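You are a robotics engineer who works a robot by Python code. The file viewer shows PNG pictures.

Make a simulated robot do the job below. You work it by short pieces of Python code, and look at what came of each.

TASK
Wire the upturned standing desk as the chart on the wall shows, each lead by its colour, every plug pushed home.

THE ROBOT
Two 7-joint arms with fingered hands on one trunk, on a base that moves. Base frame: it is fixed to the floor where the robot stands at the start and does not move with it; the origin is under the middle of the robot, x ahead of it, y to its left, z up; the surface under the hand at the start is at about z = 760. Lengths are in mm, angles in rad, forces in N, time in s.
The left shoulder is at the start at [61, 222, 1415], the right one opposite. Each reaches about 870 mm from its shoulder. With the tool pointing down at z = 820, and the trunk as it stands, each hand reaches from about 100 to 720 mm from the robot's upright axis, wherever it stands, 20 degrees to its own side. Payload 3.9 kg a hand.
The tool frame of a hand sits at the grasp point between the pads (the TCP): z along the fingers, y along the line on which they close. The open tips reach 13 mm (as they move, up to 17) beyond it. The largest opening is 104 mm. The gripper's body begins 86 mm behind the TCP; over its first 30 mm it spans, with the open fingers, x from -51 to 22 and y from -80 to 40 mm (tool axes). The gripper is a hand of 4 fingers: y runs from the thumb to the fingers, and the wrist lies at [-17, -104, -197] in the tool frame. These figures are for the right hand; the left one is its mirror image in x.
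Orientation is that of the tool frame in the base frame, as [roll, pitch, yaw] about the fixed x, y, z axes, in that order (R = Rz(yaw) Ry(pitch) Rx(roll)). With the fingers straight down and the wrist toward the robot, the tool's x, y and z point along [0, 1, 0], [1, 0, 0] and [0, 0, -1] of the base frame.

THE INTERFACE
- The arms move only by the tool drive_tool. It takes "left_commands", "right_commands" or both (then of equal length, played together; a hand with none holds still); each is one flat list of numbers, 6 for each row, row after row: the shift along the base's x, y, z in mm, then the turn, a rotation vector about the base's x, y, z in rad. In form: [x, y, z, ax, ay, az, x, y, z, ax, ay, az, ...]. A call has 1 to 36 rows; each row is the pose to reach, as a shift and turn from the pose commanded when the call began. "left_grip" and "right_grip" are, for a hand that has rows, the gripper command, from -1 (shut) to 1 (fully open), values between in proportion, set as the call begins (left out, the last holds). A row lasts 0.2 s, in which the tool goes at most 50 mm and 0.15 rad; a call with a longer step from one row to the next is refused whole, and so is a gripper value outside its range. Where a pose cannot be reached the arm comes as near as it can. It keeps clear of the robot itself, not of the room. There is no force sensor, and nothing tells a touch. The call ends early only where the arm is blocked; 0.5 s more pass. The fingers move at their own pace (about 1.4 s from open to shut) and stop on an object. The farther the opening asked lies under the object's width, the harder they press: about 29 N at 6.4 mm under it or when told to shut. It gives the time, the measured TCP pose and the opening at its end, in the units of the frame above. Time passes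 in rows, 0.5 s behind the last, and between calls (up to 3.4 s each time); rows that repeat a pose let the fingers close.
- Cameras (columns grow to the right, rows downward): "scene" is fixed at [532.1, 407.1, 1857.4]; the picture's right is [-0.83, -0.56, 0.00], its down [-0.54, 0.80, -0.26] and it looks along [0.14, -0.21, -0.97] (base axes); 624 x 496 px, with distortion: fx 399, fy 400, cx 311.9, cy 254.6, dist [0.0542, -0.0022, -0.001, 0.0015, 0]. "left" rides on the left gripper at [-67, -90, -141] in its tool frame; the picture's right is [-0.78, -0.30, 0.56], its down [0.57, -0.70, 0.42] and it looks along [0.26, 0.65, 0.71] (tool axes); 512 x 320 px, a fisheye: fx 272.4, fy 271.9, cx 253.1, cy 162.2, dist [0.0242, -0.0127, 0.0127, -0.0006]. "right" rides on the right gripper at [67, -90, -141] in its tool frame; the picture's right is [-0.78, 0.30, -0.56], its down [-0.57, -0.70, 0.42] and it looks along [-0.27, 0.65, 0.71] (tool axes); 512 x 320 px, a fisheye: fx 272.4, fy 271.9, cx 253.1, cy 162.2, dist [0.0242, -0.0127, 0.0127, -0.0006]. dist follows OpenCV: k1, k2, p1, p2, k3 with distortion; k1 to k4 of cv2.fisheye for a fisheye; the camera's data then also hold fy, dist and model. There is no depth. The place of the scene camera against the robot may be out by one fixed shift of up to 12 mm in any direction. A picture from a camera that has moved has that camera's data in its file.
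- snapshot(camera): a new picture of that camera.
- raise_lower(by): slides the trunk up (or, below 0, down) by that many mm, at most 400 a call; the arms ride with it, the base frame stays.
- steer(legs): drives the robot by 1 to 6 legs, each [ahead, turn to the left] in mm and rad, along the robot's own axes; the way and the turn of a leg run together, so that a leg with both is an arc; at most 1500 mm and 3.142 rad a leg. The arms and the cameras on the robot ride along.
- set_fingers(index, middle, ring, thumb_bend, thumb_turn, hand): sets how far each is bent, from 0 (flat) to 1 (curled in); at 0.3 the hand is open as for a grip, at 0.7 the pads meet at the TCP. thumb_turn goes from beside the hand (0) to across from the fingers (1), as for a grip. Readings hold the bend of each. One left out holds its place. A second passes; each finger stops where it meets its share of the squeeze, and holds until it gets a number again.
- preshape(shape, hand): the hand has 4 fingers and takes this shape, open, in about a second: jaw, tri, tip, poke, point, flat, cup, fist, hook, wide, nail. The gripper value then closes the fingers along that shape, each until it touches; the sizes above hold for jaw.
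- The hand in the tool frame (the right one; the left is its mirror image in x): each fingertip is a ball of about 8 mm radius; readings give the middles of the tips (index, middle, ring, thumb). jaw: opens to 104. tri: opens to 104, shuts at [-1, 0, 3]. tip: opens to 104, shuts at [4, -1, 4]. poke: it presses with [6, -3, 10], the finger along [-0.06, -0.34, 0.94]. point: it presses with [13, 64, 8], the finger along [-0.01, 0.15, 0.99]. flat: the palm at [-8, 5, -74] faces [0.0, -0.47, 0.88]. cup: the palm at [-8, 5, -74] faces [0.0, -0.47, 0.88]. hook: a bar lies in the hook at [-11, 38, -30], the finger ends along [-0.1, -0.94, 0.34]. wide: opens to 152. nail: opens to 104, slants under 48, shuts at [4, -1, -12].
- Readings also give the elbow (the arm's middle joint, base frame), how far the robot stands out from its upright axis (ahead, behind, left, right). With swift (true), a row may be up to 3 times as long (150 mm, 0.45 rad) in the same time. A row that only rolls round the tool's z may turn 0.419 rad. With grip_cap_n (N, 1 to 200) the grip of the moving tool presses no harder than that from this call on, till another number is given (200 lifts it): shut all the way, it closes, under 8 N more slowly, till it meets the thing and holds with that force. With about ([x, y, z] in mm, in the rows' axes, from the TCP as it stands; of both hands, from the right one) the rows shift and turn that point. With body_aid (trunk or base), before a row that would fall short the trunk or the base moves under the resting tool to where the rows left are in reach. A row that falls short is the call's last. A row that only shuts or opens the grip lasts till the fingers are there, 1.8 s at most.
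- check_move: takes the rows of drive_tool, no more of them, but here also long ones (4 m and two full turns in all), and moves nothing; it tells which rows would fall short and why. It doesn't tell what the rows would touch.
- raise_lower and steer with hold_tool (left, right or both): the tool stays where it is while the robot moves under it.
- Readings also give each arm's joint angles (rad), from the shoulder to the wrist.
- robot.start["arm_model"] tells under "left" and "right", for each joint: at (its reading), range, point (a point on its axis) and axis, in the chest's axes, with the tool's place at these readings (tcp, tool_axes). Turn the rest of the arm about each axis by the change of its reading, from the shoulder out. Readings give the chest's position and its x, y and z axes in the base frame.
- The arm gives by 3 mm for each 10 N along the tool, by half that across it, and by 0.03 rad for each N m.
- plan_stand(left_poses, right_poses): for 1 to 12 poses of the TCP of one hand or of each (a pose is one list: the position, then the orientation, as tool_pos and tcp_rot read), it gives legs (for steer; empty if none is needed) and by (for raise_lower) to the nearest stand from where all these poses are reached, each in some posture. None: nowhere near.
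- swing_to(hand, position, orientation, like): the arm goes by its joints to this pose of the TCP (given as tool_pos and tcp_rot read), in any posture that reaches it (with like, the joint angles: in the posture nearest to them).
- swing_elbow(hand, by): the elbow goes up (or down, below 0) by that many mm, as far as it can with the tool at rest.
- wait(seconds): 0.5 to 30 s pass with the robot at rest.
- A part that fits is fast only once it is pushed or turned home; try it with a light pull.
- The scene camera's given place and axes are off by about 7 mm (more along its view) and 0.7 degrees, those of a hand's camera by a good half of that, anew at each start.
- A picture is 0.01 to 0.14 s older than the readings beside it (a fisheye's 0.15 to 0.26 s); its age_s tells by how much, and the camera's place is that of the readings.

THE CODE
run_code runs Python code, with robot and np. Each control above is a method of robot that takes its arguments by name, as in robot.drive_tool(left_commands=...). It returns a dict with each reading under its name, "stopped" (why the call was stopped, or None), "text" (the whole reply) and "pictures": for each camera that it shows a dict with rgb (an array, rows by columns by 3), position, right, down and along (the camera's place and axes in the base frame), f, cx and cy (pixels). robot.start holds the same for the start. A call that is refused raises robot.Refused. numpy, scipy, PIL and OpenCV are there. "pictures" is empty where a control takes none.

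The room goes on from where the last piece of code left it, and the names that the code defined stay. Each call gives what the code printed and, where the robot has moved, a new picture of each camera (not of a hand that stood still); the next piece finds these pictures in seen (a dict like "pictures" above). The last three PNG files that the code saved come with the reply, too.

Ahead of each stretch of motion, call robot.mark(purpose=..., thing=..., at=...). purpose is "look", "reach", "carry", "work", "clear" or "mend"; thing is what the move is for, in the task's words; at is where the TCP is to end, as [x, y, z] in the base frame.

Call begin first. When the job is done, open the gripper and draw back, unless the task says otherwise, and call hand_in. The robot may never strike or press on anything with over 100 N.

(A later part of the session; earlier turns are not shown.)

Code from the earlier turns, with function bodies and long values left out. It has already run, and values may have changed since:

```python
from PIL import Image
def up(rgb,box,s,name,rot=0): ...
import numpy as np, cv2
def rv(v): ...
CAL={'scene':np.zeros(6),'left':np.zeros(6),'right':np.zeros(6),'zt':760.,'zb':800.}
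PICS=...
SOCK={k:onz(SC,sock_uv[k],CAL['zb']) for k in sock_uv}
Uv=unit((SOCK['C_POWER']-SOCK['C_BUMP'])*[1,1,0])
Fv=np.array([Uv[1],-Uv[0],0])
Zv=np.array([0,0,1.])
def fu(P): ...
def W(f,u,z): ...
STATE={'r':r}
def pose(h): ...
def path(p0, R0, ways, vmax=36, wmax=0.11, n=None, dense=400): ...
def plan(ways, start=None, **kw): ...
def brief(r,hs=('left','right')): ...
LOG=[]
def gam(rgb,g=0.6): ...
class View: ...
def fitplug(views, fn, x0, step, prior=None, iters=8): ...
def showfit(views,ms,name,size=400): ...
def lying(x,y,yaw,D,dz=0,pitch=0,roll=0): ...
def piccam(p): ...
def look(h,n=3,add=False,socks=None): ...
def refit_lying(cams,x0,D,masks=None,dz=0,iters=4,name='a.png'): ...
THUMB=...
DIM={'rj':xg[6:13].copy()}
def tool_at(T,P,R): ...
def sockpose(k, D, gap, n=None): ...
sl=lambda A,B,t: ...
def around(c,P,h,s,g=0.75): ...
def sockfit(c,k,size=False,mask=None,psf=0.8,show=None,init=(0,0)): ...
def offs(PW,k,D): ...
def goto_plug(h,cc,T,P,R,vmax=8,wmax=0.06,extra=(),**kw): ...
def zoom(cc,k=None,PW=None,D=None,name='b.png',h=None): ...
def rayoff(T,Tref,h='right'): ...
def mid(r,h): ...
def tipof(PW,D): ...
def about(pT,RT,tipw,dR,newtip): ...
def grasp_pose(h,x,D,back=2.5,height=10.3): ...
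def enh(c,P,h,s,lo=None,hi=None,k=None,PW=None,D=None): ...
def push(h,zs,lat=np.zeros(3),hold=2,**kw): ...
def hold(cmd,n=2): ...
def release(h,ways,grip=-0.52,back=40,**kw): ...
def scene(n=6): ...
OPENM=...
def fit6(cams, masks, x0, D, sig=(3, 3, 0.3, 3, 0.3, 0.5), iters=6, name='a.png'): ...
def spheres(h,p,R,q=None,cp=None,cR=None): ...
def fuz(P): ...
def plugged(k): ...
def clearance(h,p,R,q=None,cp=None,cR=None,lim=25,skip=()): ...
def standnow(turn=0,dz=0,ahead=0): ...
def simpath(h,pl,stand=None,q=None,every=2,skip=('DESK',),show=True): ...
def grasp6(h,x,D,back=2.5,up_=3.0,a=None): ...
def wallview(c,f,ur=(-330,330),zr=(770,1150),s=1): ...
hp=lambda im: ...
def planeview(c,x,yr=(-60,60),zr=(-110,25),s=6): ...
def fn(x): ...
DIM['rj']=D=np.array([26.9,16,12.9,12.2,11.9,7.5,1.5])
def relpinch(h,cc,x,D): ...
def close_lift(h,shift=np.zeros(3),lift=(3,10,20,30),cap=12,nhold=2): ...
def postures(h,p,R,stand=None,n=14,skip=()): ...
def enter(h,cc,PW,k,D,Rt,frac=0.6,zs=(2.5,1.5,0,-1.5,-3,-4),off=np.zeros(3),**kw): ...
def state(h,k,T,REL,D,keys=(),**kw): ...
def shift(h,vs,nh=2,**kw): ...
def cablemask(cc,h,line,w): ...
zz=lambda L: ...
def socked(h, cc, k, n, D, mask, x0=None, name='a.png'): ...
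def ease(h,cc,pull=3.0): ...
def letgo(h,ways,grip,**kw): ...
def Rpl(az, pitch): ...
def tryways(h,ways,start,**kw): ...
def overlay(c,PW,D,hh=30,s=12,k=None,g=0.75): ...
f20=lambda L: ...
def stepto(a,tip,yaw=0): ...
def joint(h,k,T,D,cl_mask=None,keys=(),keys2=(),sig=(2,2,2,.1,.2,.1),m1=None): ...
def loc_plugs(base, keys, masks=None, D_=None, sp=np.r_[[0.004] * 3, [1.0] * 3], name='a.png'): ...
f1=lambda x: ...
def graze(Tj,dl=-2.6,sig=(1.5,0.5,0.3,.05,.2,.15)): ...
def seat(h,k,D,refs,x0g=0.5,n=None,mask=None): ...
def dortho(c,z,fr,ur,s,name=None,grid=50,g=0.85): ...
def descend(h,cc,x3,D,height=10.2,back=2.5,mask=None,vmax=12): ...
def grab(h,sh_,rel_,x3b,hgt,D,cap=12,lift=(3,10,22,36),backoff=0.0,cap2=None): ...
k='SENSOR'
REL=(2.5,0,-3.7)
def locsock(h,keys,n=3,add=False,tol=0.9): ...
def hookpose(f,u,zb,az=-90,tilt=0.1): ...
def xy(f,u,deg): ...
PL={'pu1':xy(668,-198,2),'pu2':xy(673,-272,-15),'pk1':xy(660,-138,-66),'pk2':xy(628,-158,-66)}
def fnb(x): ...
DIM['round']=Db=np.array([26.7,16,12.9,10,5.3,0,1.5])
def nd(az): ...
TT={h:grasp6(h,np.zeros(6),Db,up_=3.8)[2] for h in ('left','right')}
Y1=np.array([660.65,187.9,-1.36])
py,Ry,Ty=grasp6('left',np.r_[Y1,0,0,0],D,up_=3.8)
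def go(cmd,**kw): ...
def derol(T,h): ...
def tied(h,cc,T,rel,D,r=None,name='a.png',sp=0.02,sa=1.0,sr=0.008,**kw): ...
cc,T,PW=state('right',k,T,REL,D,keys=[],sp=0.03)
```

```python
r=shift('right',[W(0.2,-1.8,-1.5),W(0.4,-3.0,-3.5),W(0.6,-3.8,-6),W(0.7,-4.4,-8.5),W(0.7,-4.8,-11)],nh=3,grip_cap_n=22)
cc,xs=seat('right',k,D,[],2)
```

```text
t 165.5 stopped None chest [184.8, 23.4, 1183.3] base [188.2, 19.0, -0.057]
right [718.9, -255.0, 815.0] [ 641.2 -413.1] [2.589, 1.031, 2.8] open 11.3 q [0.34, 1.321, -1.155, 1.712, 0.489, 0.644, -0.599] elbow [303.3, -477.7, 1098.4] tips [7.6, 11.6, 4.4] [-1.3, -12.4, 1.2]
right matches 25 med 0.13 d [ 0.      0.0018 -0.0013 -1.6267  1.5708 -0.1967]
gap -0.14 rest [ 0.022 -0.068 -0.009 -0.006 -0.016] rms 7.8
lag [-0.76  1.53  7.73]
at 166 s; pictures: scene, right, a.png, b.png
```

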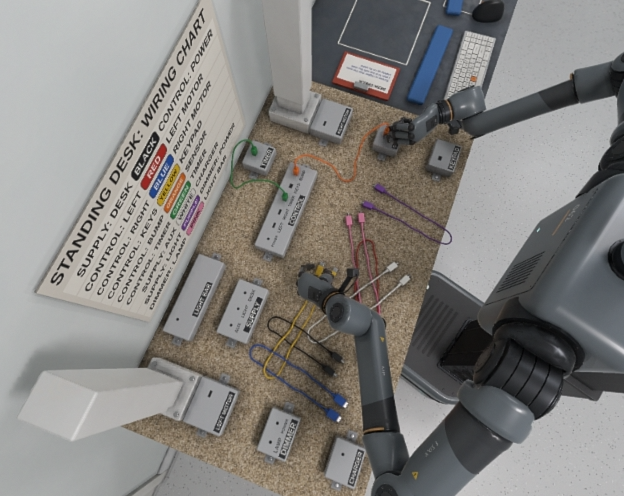

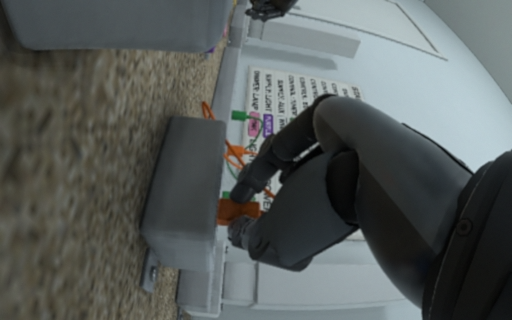

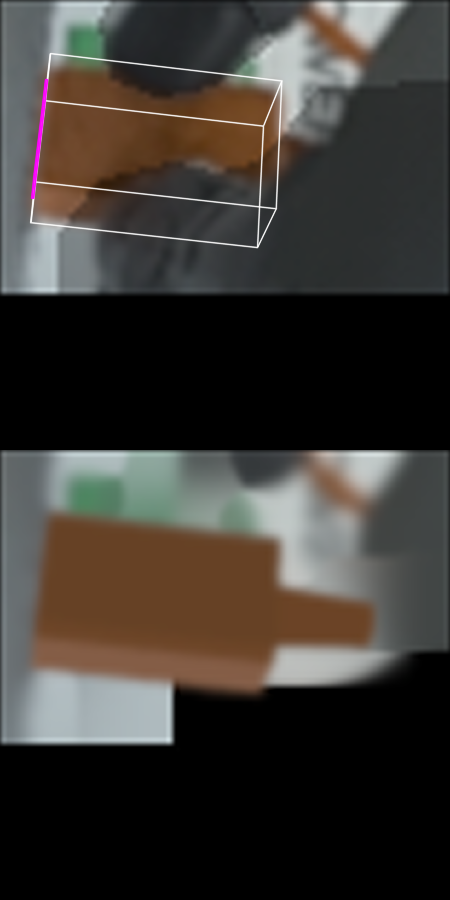

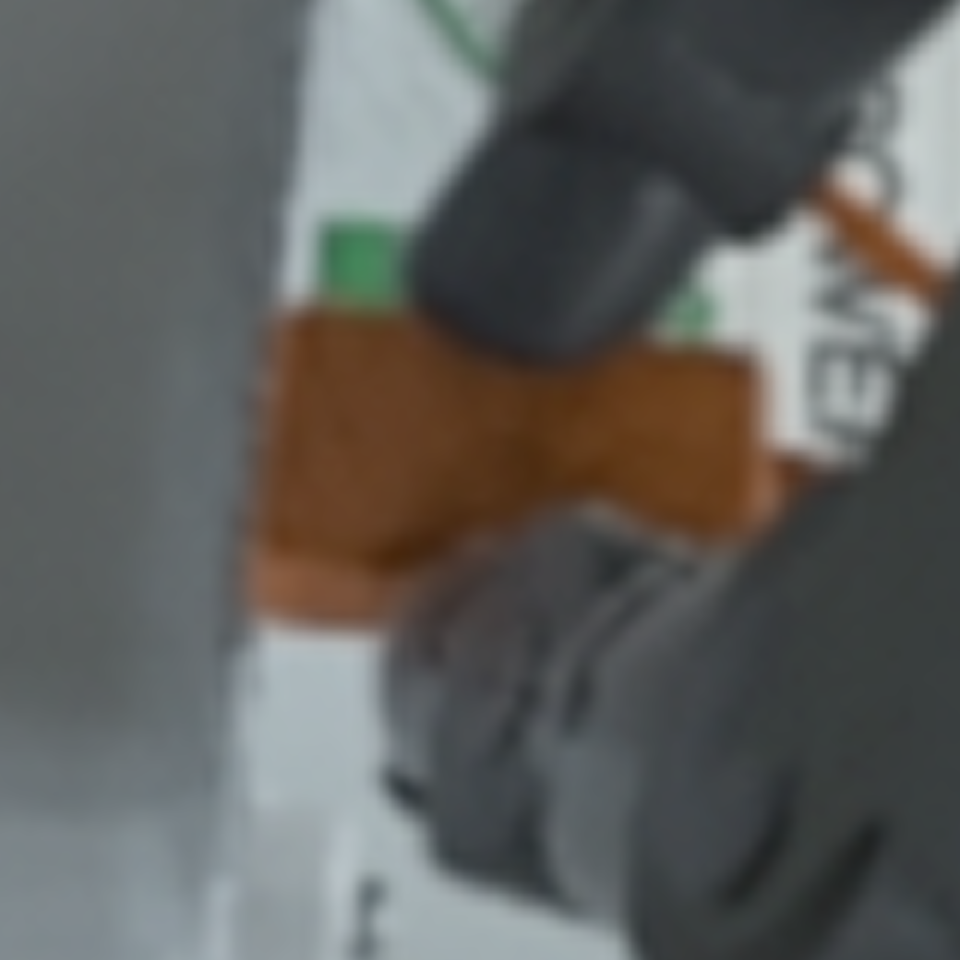

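```python
r=ease('right',cc,pull=3.0)
cc,xs=seat('right',k,D,[],0.4);plugged(k)
def mirror(m):
    M=np.array([[-1,0,497.2],[0,1,-2.5]],float);return cv2.warpAffine(m.astype(np.uint8),M,(512,320),flags=cv2.INTER_NEAREST,borderValue=1).astype(bool)
THUMB['left']=mirror(THUMB['right']);OPENM['left']=mirror(OPENM['right'])
cl=look('left',add=True);sc=scene()
Y1=refit_lying([cl],Y1,D,[OPENM['left']],iters=6,name=None)
im=gam(cl['rgb'],0.75).copy();im[~OPENM['left']]=im[~OPENM['left']]*0.6+np.array([80,0,0])
up(im,(190,150,330,290),7,'c.png')
```

```text
t 166.8 stopped None chest [187.9, 23.2, 1182.3] base [188.2, 19.0, -0.057]
right [719.5, -255.8, 818.0] [ 641.6 -414. ] [2.61, 1.025, 2.817] open 10.6 q [0.335, 1.34, -1.147, 1.738, 0.49, 0.625, -0.593] elbow [300.2, -482.2, 1102.6] tips [7.6, 11.6, 4.4] [1.9, -13.2, 2.8]
right matches 13 med 3.25 d [-0.0021  0.     -0.0001 -0.4217 -0.0194  0.6332]
gap 1.75 rest [ 0.098 -0.074 -0.026 -0.008 -0.027] rms 7.7
lag [-0.01  0.    0.7 ]
left matches 361 med 0.09 d [-0.0008  0.0013  0.0007 -0.503   0.0983  1.0058]
plug [660.81 187.96  -1.34] [0.06 0.05 0.01]
at 167 s; pictures: scene, a.png, b.png, c.png
```

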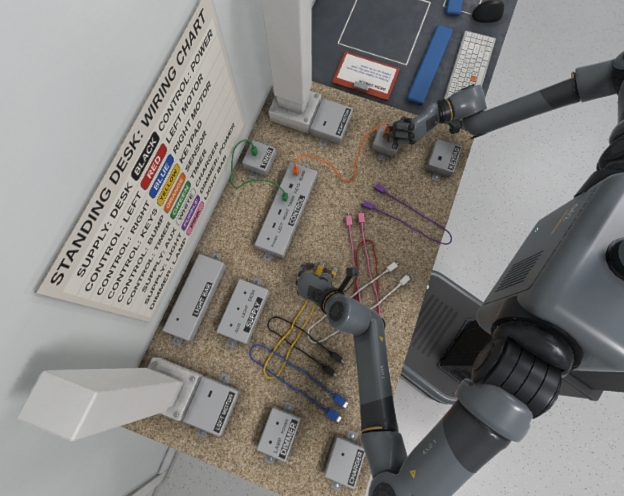

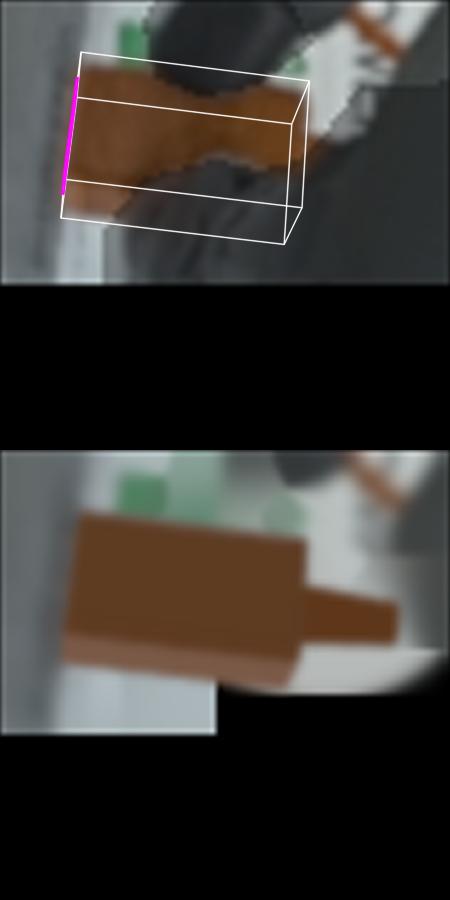

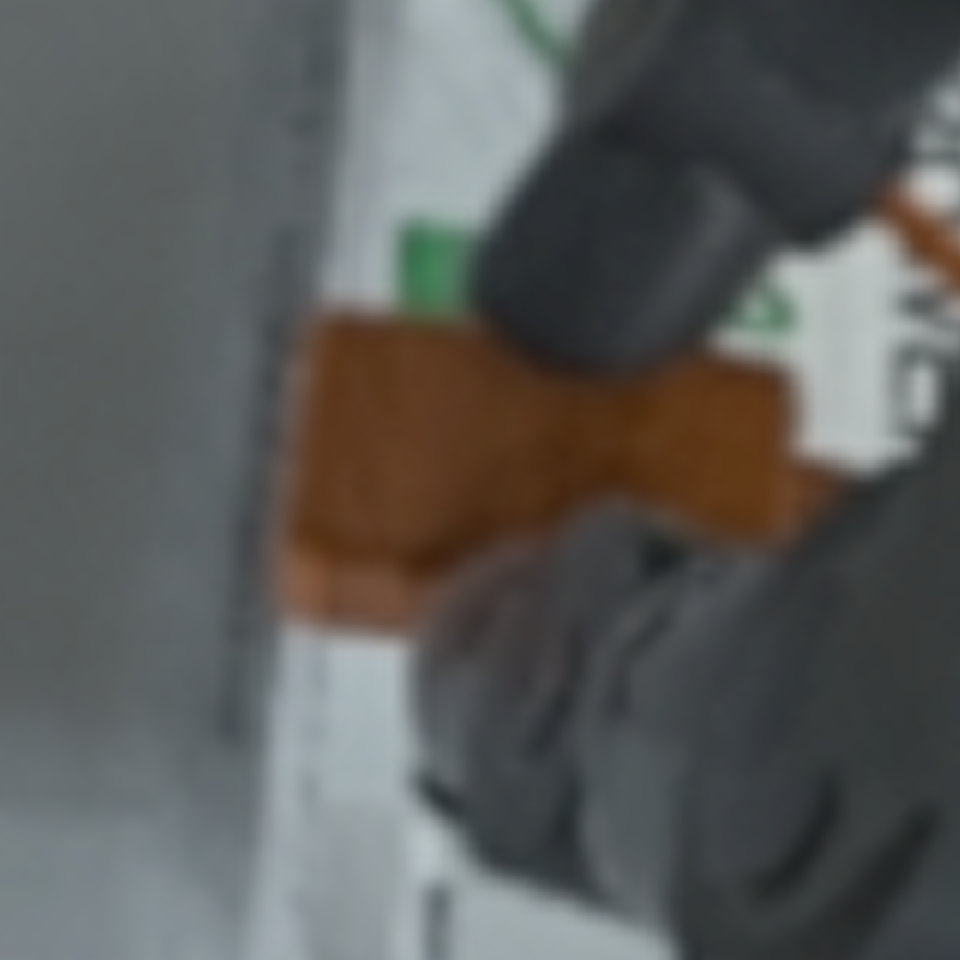

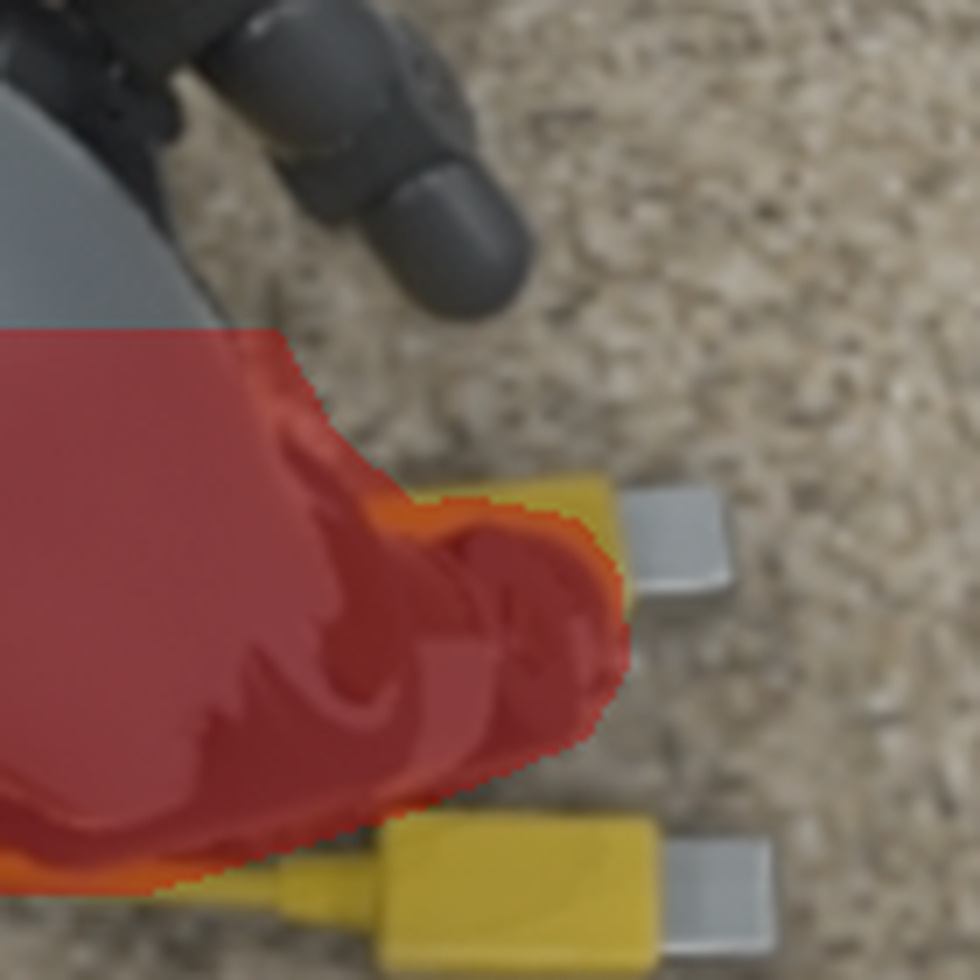

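```python
pT,RT=pose('right')
wr=[(pT-RT[:,2]*35+Zv*15,RT),(pT+W(-55,-35,75),rv(Uv*0.2)@RT)]
cmd=hold(plan({'right':wr}));cmd['right_commands']=[0.]*12+cmd['right_commands']
robot.mark(purpose='clear',thing='orange plug in SENSOR',at=[float(v) for v in wr[-1][0]])
r=go(cmd,right_grip=-0.56)
cc=look('right',add=True);xs=socked('right',cc,k,-Fv,D,OPENM['right'],name='a.png')
ims=[dortho(piccam(PICS[i]),CAL['zt']+3,(560,800),(150,380),3.2,grid=0) for i in (1,3)]
Image.fromarray(np.hstack(ims)).save('b.png')
ims=[dortho(piccam(PICS[i]),CAL['zt']+3,(440,660),(-130,230),2.6,grid=0) for i in (1,3)]
Image.fromarray(np.vstack(ims)).save('c.png')
```

```text
t 169.6 stopped None chest [187.8, 22.4, 1183.7] base [188.2, 19.0, -0.057]
right [674.2, -305.7, 892.0] [ 586.1 -452.2] [2.768, 0.845, 2.943] open 25.4 q [0.361, 1.737, -1.148, 1.965, 0.421, 0.639, -0.253] elbow [269.1, -492.6, 1217.3] tips [8.9, 19.0, 3.3] [0.4, -20.1, 2.6]
right matches 138 med 0.1 d [-0.0026  0.0009 -0.0004 -1.2937  0.3778  0.0251]
gap 0.15 rest [ 0.17  -0.125  0.033 -0.025 -0.028] rms 7.0
at 170 s; pictures: scene, right, a.png, b.png, c.png
```

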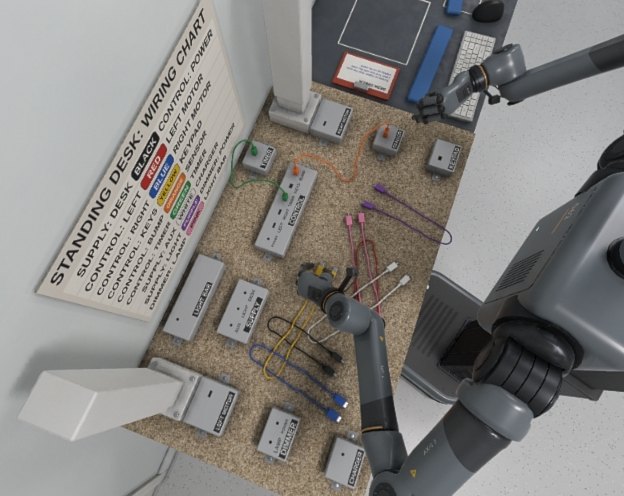

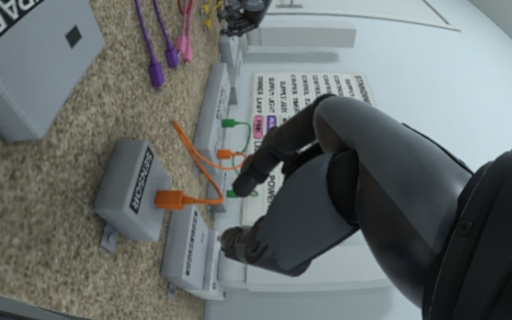

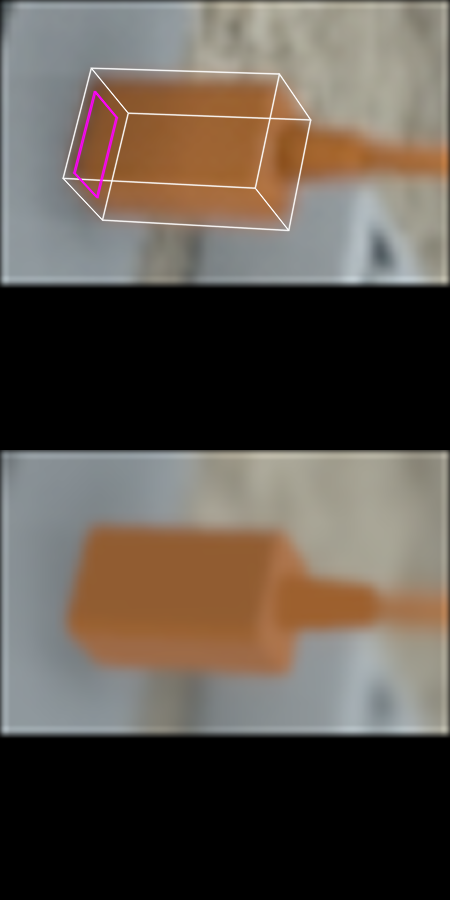

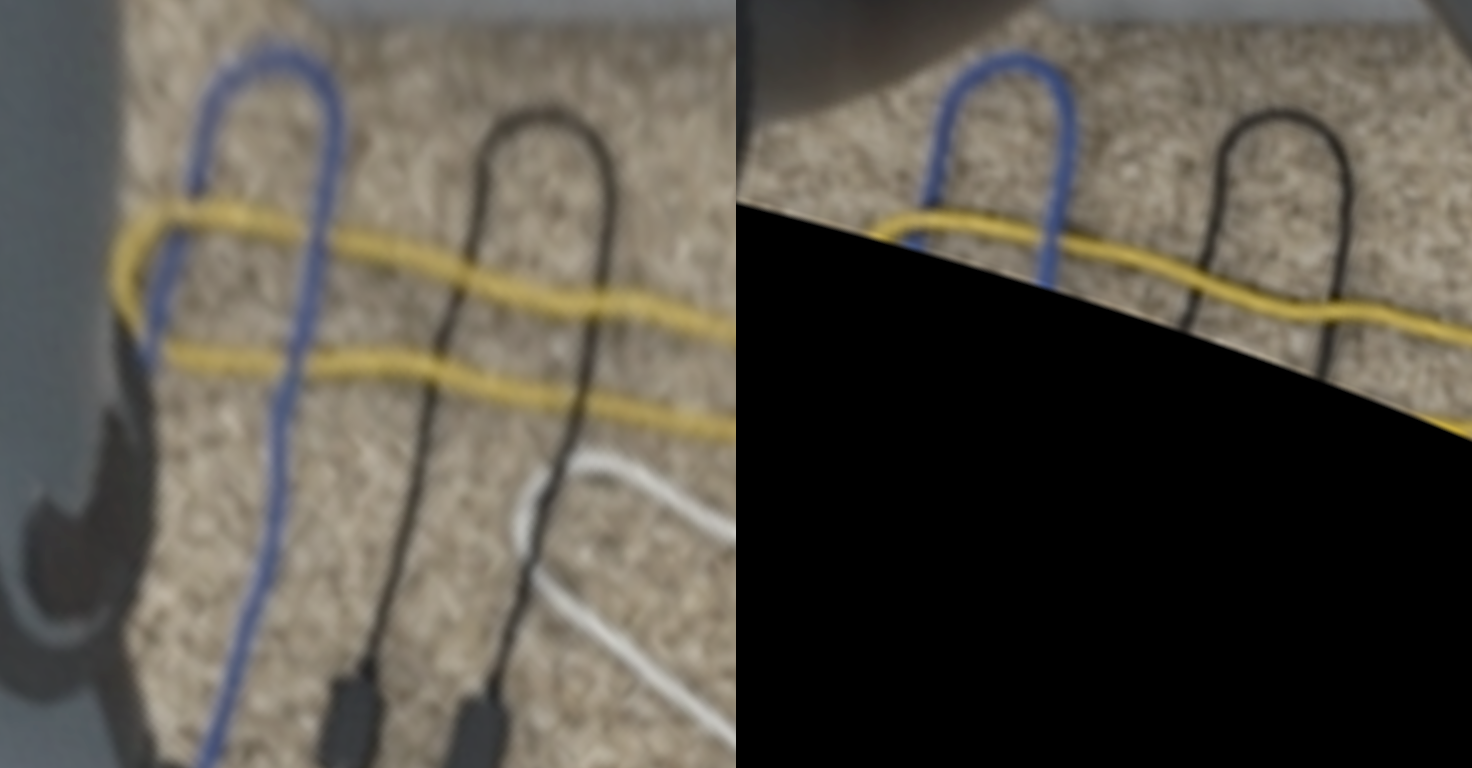

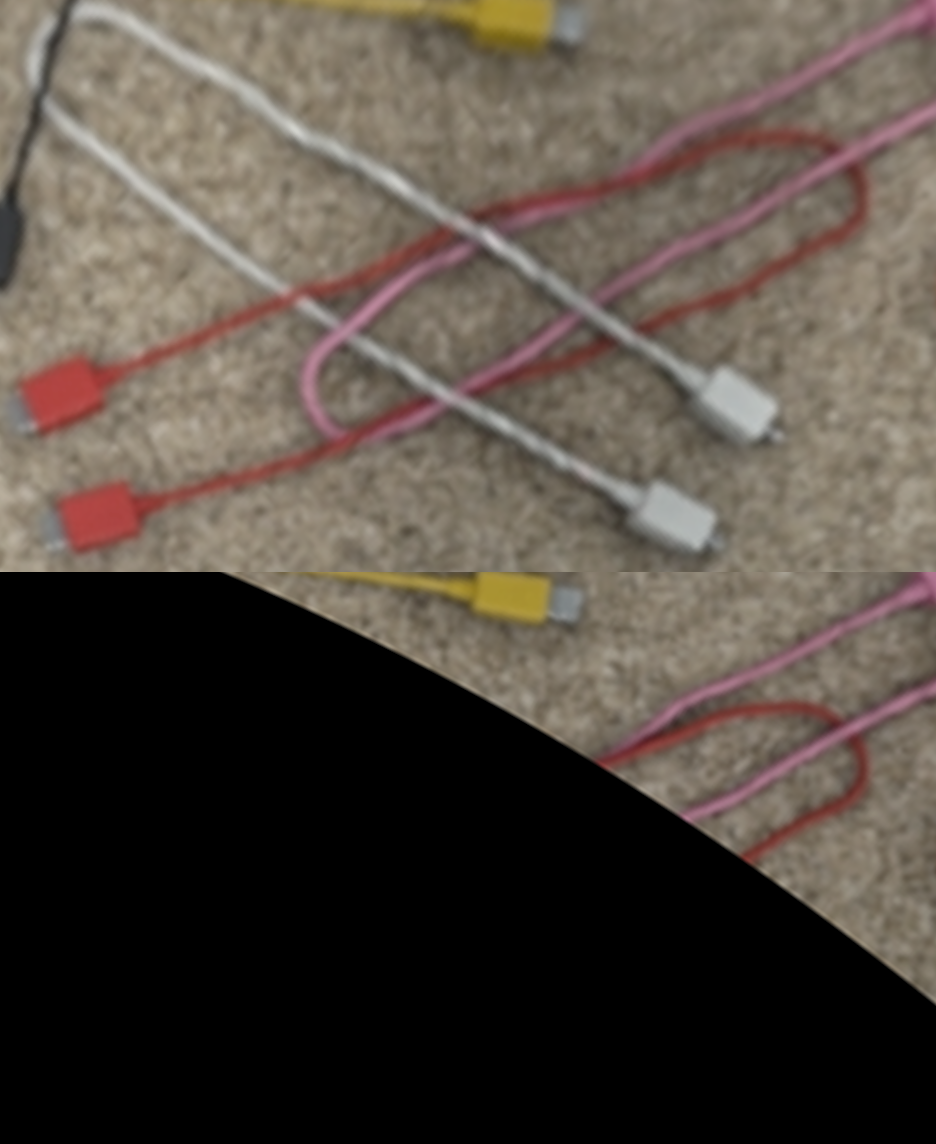

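```python
sc=scene(10);s1=piccam(PICS[1])
Df=np.array([27,20,11,9,14.5,4.5,1.5])
PL.update(BR=xy(519,327,190),BL=xy(524,366,190),RF=xy(503,208,112),RN=xy(457,188,105))
names=['BR','BL','RF','RN'];vs=[];own=[]
for i_,n_ in enumerate(names):
    cams=[sc]+([s1] if n_[0]=='R' else [])
    PL[n_]=refit_lying(cams,PL[n_],Df,iters=6,name=None)
    for c_ in cams: vs.append(View(c_,*lying(*PL[n_],Df),ss=4,pad=4,psf=0.8 if c_['model']=='fisheye' else 0.6));own.append(i_)
def fnf(x):
    D_=np.r_[x[12:17],4.5,1.5];return [lying(*x[3*i:3*i+3],D_) for i in own]
xf,sd=fitplug(vs,fnf,np.r_[np.concatenate([PL[n_] for n_ in names]),Df[:5]],[.4,.4,.03]*4+[.4]*5,iters=6)
print(np.round(xf,2),np.round(sd[12:],2));showfit(vs,fnf(xf),'a.png',250)
for i_,n_ in enumerate(names): PL[n_]=xf[3*i_:3*i_+3];print(n_,fu(np.r_[PL[n_][:2],0]),round(np.degrees(PL[n_][2]-0.231)))
PL['KR']=refit_lying([sc],xy(565,231,190),Db,iters=6,name=None);PL['KL']=refit_lying([sc],xy(570,271,190),Db,iters=6,name=None)
TF={h:grasp6(h,np.zeros(6),Df,up_=4.7)[2] for h in ('left','right')}
for th in (0.35,0.55):
    st=standnow(th+0.288)
    for nm,h,pr in [('BR','right',grasp6('right',np.r_[PL['BR'],0,0,0],Df,up_=4.7)[:2]),('BL2','right',grasp6('right',np.r_[xy(620,335,160),0,0,0],Df,up_=4.7)[:2]),('KR','right',grasp6('right',np.r_[PL['KR'],0,0,0],Db)[:2]),('C_RIGHT','right',tool_at(TF['right'],*sockpose('C_RIGHT',Df,-9))),('RMOTOR','right',tool_at(TF['right'],*sockpose('RMOTOR',Df,-9))),('S_DESK','right',tool_at(TT['right'],*sockpose('S_DESK',Db,-9))),('Y1','left',(py,Ry))]:
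        print(th,nm);postures(h,*pr,st,n=3,skip=('DESK',))
```

```text
plug [431.79 437.4    3.07] [0.17 0.15 0.01]
plug [427.81 476.17   3.16] [0.2  0.15 0.01]
plug [446.1  316.44   2.22] [0.09 0.1  0.01]
plug [403.92 291.78   2.08] [0.1  0.1  0.01]
[431.67 437.34   3.07 427.28 476.26   3.16 446.18 316.39   2.21 403.98 291.73   2.08  27.23  19.65  11.67   7.84  13.68] [0.16 0.15 0.45 0.22 0.39]
BR [520.5 326.6] 163
BL [525.2 365.5] 168
RF [506.9 205.6] 113
RN [460.1 191.3] 106
plug [494.83 353.95   3.14] [0.39 0.31 0.02]
plug [493.36 394.88   3.56] [0.61 0.48 0.04]
0.35 BR
[0.28, -0.21, -0.65, 1.44, 0.49, -1.18, 0.23] [392.0, -97.0, 921.0] {}
[0.4, -0.02, -0.82, 1.48, 0.66, -1.07, 0.41] [441.0, -127.0, 925.0] {}
[1.76, 0.08, -2.18, 1.25, -2.58, -0.14, -0.79] [573.0, -11.0, 1214.0] {}
0.35 BL2
[0.76, 0.14, -0.94, 1.21, 1.06, -0.86, 0.41] [534.0, -120.0, 986.0] {'DIMMER': ('idx3', 20)}
[1.05, 0.3, -1.37, 1.25, 1.39, -0.56, 0.58] [588.0, -124.0, 1052.0] {'DIMMER': ('idx3', 20)}
[1.45, 0.25, -2.16, 1.11, 0.37, 0.24, 2.24] [605.0, -77.0, 1140.0] {'DIMMER': ('idx3', 20)}
0.35 KR
[0.41, 0.32, -0.81, 1.69, 0.95, -1.07, 0.31] [485.0, -214.0, 935.0] {}
[0.52, 0.43, -0.95, 1.71, 1.05, -0.94, 0.4] [519.0, -229.0, 959.0] {}
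0.35 C_RIGHT
[-0.03, 0.92, -0.52, 1.71, -0.68, -0.08, 0.51] [423.0, -409.0, 997.0] {'CONTROL': ('th1', 7), 'P_C_TIMER': ('th2', 5), 'Q_C_TIMER': ('th2', 10)}
[0.52, 1.33, -1.21, 1.66, -1.39, -0.36, 1.75] [519.0, -421.0, 1118.0] {'CONTROL': ('th1', 7), 'P_C_TIMER': ('th2', 5), 'Q_C_TIMER': ('th2', 10)}
[0.61, 1.38, -1.16, 1.97, 2.57, 0.42, -2.18] [528.0, -420.0, 1140.0] {'CONTROL': ('th1', 7), 'P_C_TIMER': ('th2', 5), 'Q_C_TIMER': ('th2', 10)}
0.35 RMOTOR
[-0.32, 0.59, 0.58, 1.66, 1.73, -0.96, -2.17] [324.0, -393.0, 959.0] {'RMOTORBOX': ('th1', 7), 'SENSORBOX': ('cam', 11), 'RPLATE': ('th1', 29), 'P_SENSOR': ('cam', 19), 'Q_SENSOR': ('cam', 24)}
[-0.43, 0.9, 0.15, 1.34, -0.6, 0.73, 0.32] [332.0, -447.0, 1017.0] {'RMOTORBOX': ('th1', 7), 'SENSORBOX': ('cam', 11), 'RPLATE': ('th1', 29), 'P_SENSOR': ('cam', 19), 'Q_SENSOR': ('cam', 24)}
[-0.46, 1.0, 0.05, 1.37, -0.38, 0.67, 0.2] [336.0, -461.0, 1040.0] {'RMOTORBOX': ('th1', 7), 'SENSORBOX': ('cam', 11), 'RPLATE': ('th1', 29), 'P_SENSOR': ('cam', 19), 'Q_SENSOR': ('cam', 24)}
0.35 S_DESK
[0.32, 0.25, -0.66, 1.43, -0.41, -0.44, -0.14] [458.0, -211.0, 921.0] {'SUPPLY': ('th1', 8)}
[0.66, 0.63, -1.19, 1.42, -0.58, -0.55, 0.69] [557.0, -259.0, 1002.0] {'SUPPLY': ('th1', 8)}
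0.35 Y1
[0.13, 0.02, -0.69, 1.7, 0.21, -1.02, 0.8] [239.0, 219.0, 899.0] {}
[0.4, 0.38, -1.02, 1.74, 0.32, -0.86, 1.27] [280.0, 329.0, 936.0] {}
[0.7, 0.57, -1.34, 1.75, 0.32, -0.71, 1.68] [330.0, 384.0, 997.0] {}
0.55 BR
[0.13, -0.17, -0.48, 1.63, 0.41, -1.24, 0.21] [382.0, -88.0, 907.0] {}
[0.62, 0.51, -1.14, 1.72, 0.79, -0.74, 0.91] [576.0, -160.0, 979.0] {}
[1.74, 0.34, -2.2, 1.64, 2.79, 0.19, 0.1] [614.0, 9.0, 1233.0] {}
0.55 BL2
[0.54, 0.31, -0.75, 1.46, 0.91, -0.93, 0.48] [543.0, -127.0, 955.0] {'DIMMER': ('idx3', 20)}
[0.56, 0.34, -0.79, 1.46, 0.94, -0.9, 0.51] [551.0, -130.0, 961.0] {'DIMMER': ('idx3', 20)}
[0.69, 0.47, -0.99, 1.48, 1.05, -0.76, 0.63] [587.0, -140.0, 992.0] {'DIMMER': ('idx3', 20)}
0.55 KR
[0.13, 0.26, -0.51, 1.84, 0.79, -1.22, 0.22] [450.0, -192.0, 906.0] {}
[0.14, 0.21, -0.26, 1.55, -2.23, 1.23, 2.97] [451.0, -183.0, 906.0] {}
[1.19, 0.89, -1.92, 1.64, -0.49, 0.13, 2.63] [662.0, -180.0, 1136.0] {}
0.55 C_RIGHT
[-0.36, 0.52, 0.15, 1.73, -1.65, 0.36, 1.14] [372.0, -341.0, 944.0] {'CONTROL': ('th1', 7), 'P_C_TIMER': ('th2', 5), 'Q_C_TIMER': ('th2', 10)}
0.55 RMOTOR
[-0.84, 1.06, 0.15, 1.46, 0.1, 0.66, -0.12] [362.0, -457.0, 1098.0] {'RMOTORBOX': ('th1', 7), 'SENSORBOX': ('cam', 11), 'RPLATE': ('th1', 29), 'P_SENSOR': ('cam', 19), 'Q_SENSOR': ('j6', 23)}
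[-0.96, 1.45, -0.08, 1.59, 0.86, 0.75, -0.58] [424.0, -462.0, 1181.0] {'RMOTORBOX': ('th1', 7), 'SENSORBOX': ('cam', 11), 'RPLATE': ('th1', 29), 'P_SENSOR': ('cam', 19), 'Q_SENSOR': ('j6', 23)}
[-0.89, 1.69, -0.34, 1.63, 1.19, 0.91, -0.73] [474.0, -443.0, 1217.0] {'RMOTORBOX': ('th1', 7), 'SENSORBOX': ('cam', 11), 'RPLATE': ('th1', 29), 'P_SENSOR': ('cam', 19), 'Q_SENSOR': ('cam', 24)}
0.55 S_DESK
[0.23, 0.59, -0.68, 1.6, -0.54, -0.51, 0.26] [514.0, -248.0, 945.0] {'SUPPLY': ('th1', 8)}
[0.3, 0.69, -0.8, 1.6, -0.58, -0.55, 0.45] [540.0, -259.0, 966.0] {'SUPPLY': ('th1', 8)}
0.55 Y1
[0.68, 0.28, -1.27, 1.58, 0.44, -0.76, 1.35] [286.0, 336.0, 968.0] {}
[0.85, 0.35, -1.45, 1.58, 0.45, -0.66, 1.59] [312.0, 362.0, 1006.0] {}
[0.73, 0.28, -1.06, 1.35, -2.34, 0.71, -2.24] [302.0, 344.0, 984.0] {}
at 170 s; pictures: a.png
```

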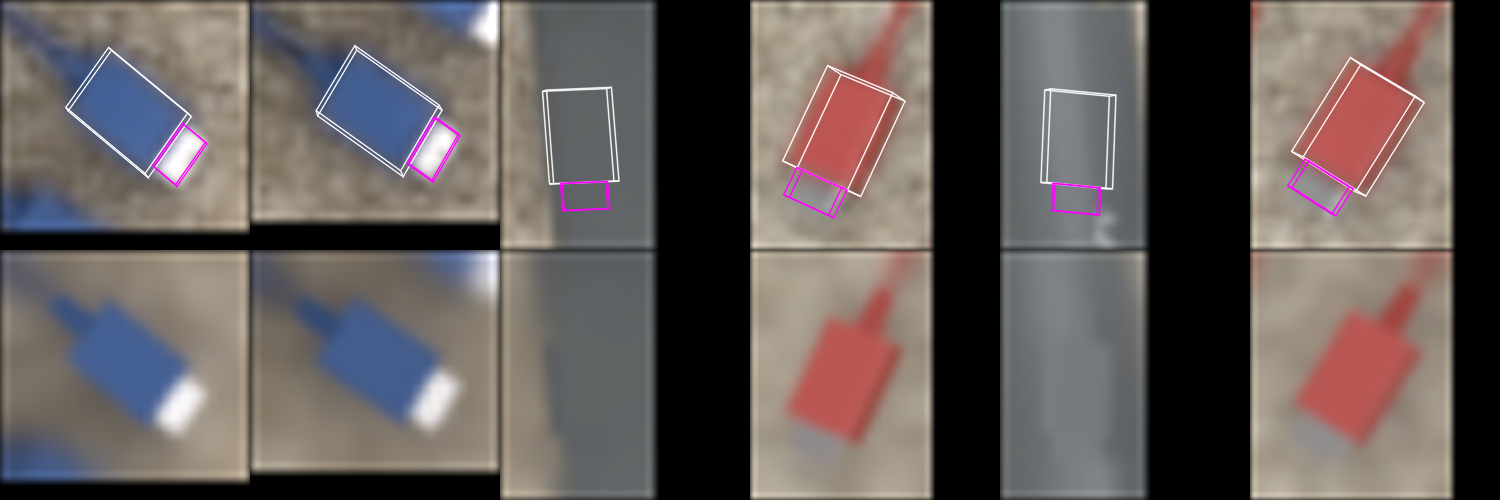

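```python
DIM['flat']=Df=np.array([27,19.7,11.5,8.2,13.8,4.3,1.5])
def preturn(pr,a):
    b=np.r_[STATE['r']['robot x, y, heading'][:2],0];Q=rv(-Zv*a);return b+Q@(pr[0]-b),Q@pr[1]
pB,RB,TB=grasp6('right',np.r_[PL['BR'],0,0,0],Df,up_=4.5)
a_=0.62
hR=preturn((pB+Zv*75,RB),a_);cR=pose('right');cL=pose('left')
pkL=(W(715,290,900),cL[1])
for t_,mid_ in ((0.5,(650,-250,935)),(0.3,(680,-250,935)),(0.7,(620,-250,935))):
    wr=[(W(*mid_),sl(cR[1],hR[1],t_)),hR];wl=[(cL[0]+W(5,40,50),cL[1]),pkL]
    cmd=plan({'right':wr,'left':wl});print(len(cmd['right_commands'])//6,robot.check_move(**cmd)['text'][:260])
simpath('right',path(*cR,[(W(650,-250,935),sl(cR[1],hR[1],0.5)),hR]))
```

```text
19 every row is in reach
left fingertips at the last pose, as now bent (base frame): [[649.0, 444.0, 898.0], [615.0, 477.0, 930.0], [604.0, 495.0, 927.0], [611.0, 436.0, 899.0]]
right fingertips at the last pose, as now bent (base frame): [[644.0, 232.0, 844.0], 
19 every row is in reach
left fingertips at the last pose, as now bent (base frame): [[649.0, 444.0, 898.0], [615.0, 477.0, 930.0], [604.0, 495.0, 927.0], [611.0, 436.0, 899.0]]
right fingertips at the last pose, as now bent (base frame): [[644.0, 232.0, 844.0], 
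22 every row is in reach
left fingertips at the last pose, as now bent (base frame): [[649.0, 444.0, 898.0], [615.0, 477.0, 930.0], [604.0, 495.0, 927.0], [611.0, 436.0, 899.0]]
right fingertips at the last pose, as now bent (base frame): [[644.0, 232.0, 844.0], 
0 [ 591. -442.  897.] [ 0.38  1.74 -1.14  1.99  0.4   0.59 -0.18] e 0 elb [ 151. -542. 1215.] {}
2 [ 609. -398.  915.] [ 0.52  1.72 -1.18  2.09  0.27  0.39  0.19] e 0 elb [ 162. -544. 1217.] {}
4 [ 625. -349.  927.] [ 0.83  1.66 -1.4   2.11 -0.01  0.26  0.73] e 0 elb [ 192. -546. 1218.] {}
6 [ 639. -296.  934.] [ 1.25  1.55 -1.76  2.08 -0.25  0.18  1.28] e 0 elb [ 241. -543. 1235.] {}
8 [ 653. -239.  935.] [ 1.57  1.36 -2.03  2.04 -0.28  0.12  1.67] e 0 elb [ 303. -525. 1261.] {}
10 [ 663. -171.  927.] [ 1.71  1.13 -2.13  2.   -0.14  0.05  1.89] e 0 elb [ 366. -490. 1278.] {}
12 [ 668. -104.  910.] [ 1.74  0.9  -2.14  1.93  0.04  0.    2.02] e 0 elb [ 417. -450. 1275.] {}
14 [669. -39. 888.] [ 1.72  0.7  -2.11  1.84  0.22 -0.03  2.08] e 0 elb [ 455. -406. 1257.] {}
16 [668.  25. 861.] [ 1.67  0.5  -2.08  1.71  0.4  -0.04  2.11] e 0 elb [ 482. -361. 1229.] {}
18 [667.  61. 845.] [ 1.64  0.38 -2.06  1.63  0.54 -0.05  2.09] e 0 elb [ 493. -333. 1209.] {}
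at 170 s; pictures: scene
```

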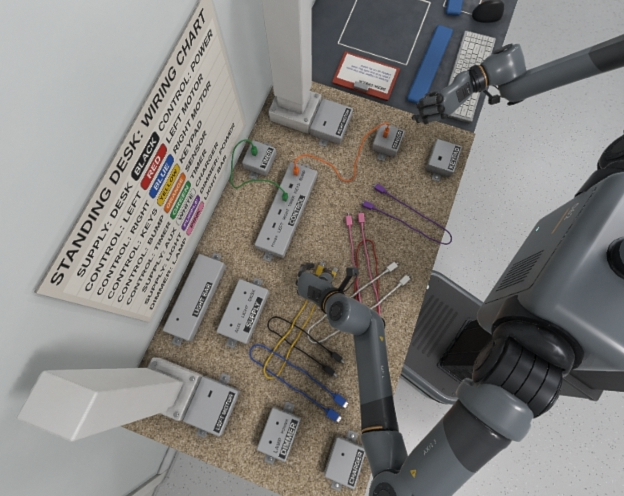

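```python
wr=[(W(650,-250,935),sl(cR[1],hR[1],0.5)),hR]
robot.mark(purpose='reach',thing='blue lead, top plug',at=[float(v) for v in pB])
r=go(plan({'right':wr,'left':wl}),right_grip=-0.52)
if r:
    r=robot.steer(legs=[[0,a_]]);STATE['r']=r;LOG.append(r);brief(r)
    cc=look('right',add=True);cl=look('left',add=True);sc=scene()
    Image.fromarray(gam(cc['rgb'],0.75)).resize((1280,800),Image.LANCZOS).save('a.png')
    Image.fromarray(gam(cl['rgb'],0.75)).resize((1280,800),Image.LANCZOS).save('b.png')
```

```text
t 173.9 stopped None chest [189.0, 21.9, 1180.9] base [188.2, 19.0, -0.057]
left [627.1, 445.3, 898.1] [712.5 289.6] [-3.004, 0.598, 2.059] open 23.6 q [-1.096, 1.379, 0.606, 2.173, 1.459, -0.44, 0.836] elbow [170.0, 518.4, 1193.6] tips [-8.5, 17.9, 3.5] [0.3, -20.1, 3.2]
right [636.7, 213.6, 844.6] [668.7  61.8] [-2.999, -0.59, 2.174] open 25.8 q [1.663, 0.372, -2.073, 1.628, 0.55, -0.037, 2.1] elbow [555.7, -205.2, 1213.6] tips [8.9, 19.0, 3.3] [-0.4, -20.8, 2.6]
t 176.1 stopped None chest [189.3, 21.6, 1180.9] base [189.4, 22.4, 0.552]
left [304.9, 621.5, 897.8] [439.4 535. ] [-3.004, 0.598, 2.67] open 23.6 q [-1.096, 1.379, 0.604, 2.175, 1.456, -0.438, 0.84] elbow [-107.5, 418.3, 1189.7] tips [-8.5, 17.9, 3.5] [0.3, -20.1, 3.2]
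right [445.1, 434.4, 843.8] [532.9 320.7] [-3.001, -0.591, 2.787] open 25.8 q [1.66, 0.374, -2.07, 1.63, 0.548, -0.042, 2.096] elbow [621.5, 45.2, 1210.0] tips [8.9, 19.0, 3.3] [-0.4, -20.8, 2.6]
right matches 146 med 0.06 d [-0.0011 -0.0005 -0.0017 -1.3039 -1.9095  1.8213]
left matches 262 med 0.07 d [ 0.0009  0.0032 -0.004  -4.5813 -0.4207 -0.4323]
at 176 s; pictures: scene, right, left, a.png, b.png
```

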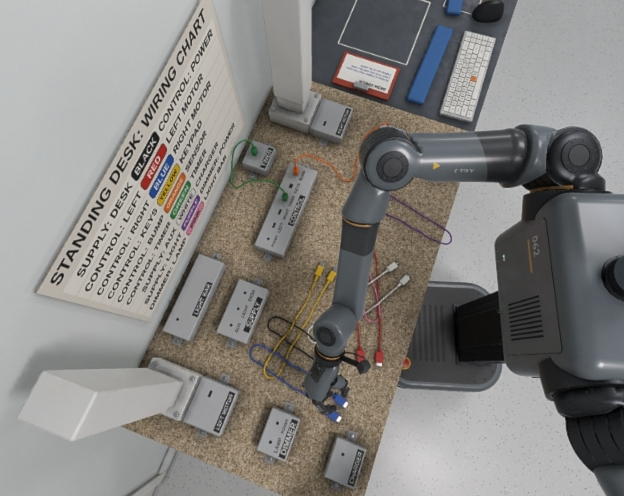

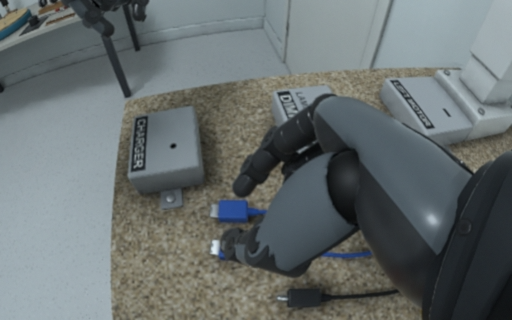

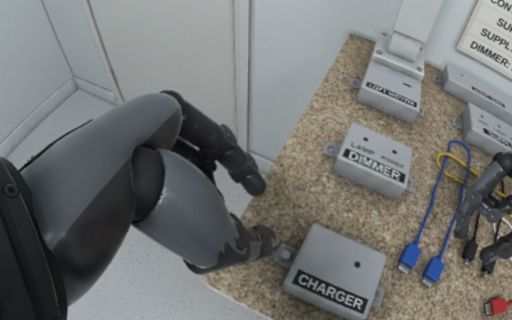

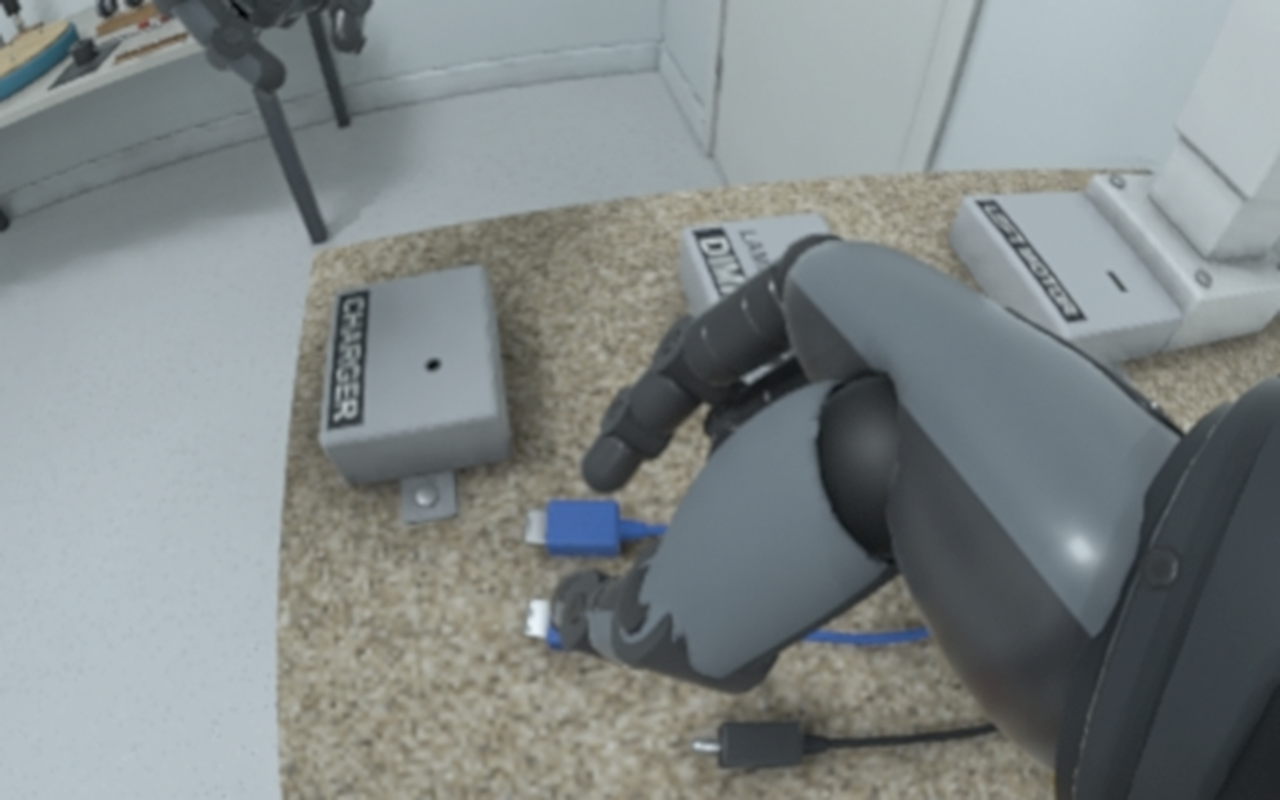

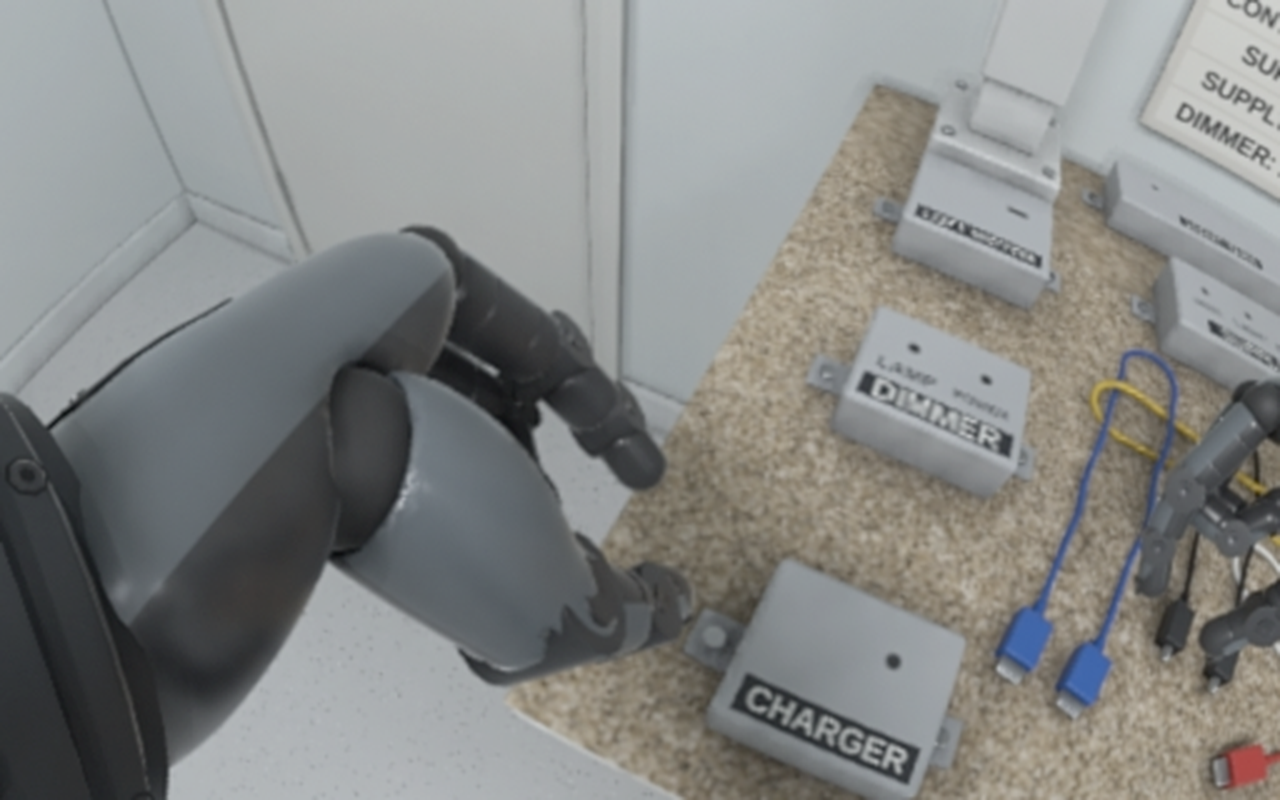

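```python
cc=look('right',n=8);cl=look('left',n=8)
vs=[View(cc,*lying(*PL['BL'],Df),mask=OPENM['right'],ss=4,pad=6),View(cl,*lying(*PL['BL'],Df),ss=4,pad=5),View(cl,*lying(*PL['BR'],Df),ss=4,pad=5),View(cc,*lying(*PL['BR'],Df),mask=OPENM['right'],ss=4,pad=6)];own=[0,0,1,1]
def fnf(x):
    D_=np.r_[x[6:12],1.5];return [lying(*x[3*i:3*i+3],D_) for i in own]
xf,sd=fitplug(vs,fnf,np.r_[PL['BL'],PL['BR'],Df[:6]],[.4,.4,.03]*2+[.4]*6,iters=8)
print(np.round(xf,2),np.round(sd[6:],2));showfit(vs,fnf(xf),'a.png',380)
for nm,c_ in (('R',cc),('L',cl),('S',sc)):
    print(nm,{kk:(lambda f:None if f is None else (f['mm'].tolist(),f['rms']))(sockfit(c_,kk,psf=0.8 if nm!='S' else 0.6)) for kk in ('CHARGER','D_POWER','D_LAMP','LMOTOR','S_AUX','S_LIGHT','LIGHTBAR')})
```

```text
right matches 147 med 0.06 d [-0.0011 -0.0004 -0.0017 -1.327  -1.8973  1.8286]
left matches 264 med 0.07 d [ 0.0009  0.0032 -0.004  -4.5819 -0.4186 -0.4435]
[427.68 476.21   3.16 431.48 437.47   3.08  27.15  19.36  12.93   7.48  13.3    3.22] [0.09 0.07 0.08 0.12 0.19 0.34]
R {'CHARGER': ([0.0, 0.0], 2.6), 'D_POWER': ([-3.28, -5.48], 8.0), 'D_LAMP': ([-0.64, -0.02], 30.2), 'LMOTOR': ([-0.22, -0.18], 3.4), 'S_AUX': None, 'S_LIGHT': None, 'LIGHTBAR': None}
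L {'CHARGER': ([0.03, 0.09], 3.7), 'D_POWER': ([0.11, -0.09], 2.4), 'D_LAMP': ([0.15, -0.06], 4.5), 'LMOTOR': ([-0.05, -0.32], 3.4), 'S_AUX': ([0.03, 0.38], 7.7), 'S_LIGHT': ([0.04, -0.21], 7.7), 'LIGHTBAR': ([0.37, -0.22], 2.1)}
S {'CHARGER': ([-0.03, 0.04], 1.5), 'D_POWER': ([-0.03, -0.02], 4.0), 'D_LAMP': ([-0.03, -0.02], 5.2), 'LMOTOR': ([-0.07, -0.02], 2.7), 'S_AUX': ([-0.02, 0.02], 6.1), 'S_LIGHT': ([-0.07, -0.04], 6.3), 'LIGHTBAR': ([0.1, 0.01], 2.1)}
at 176 s; pictures: a.png
```

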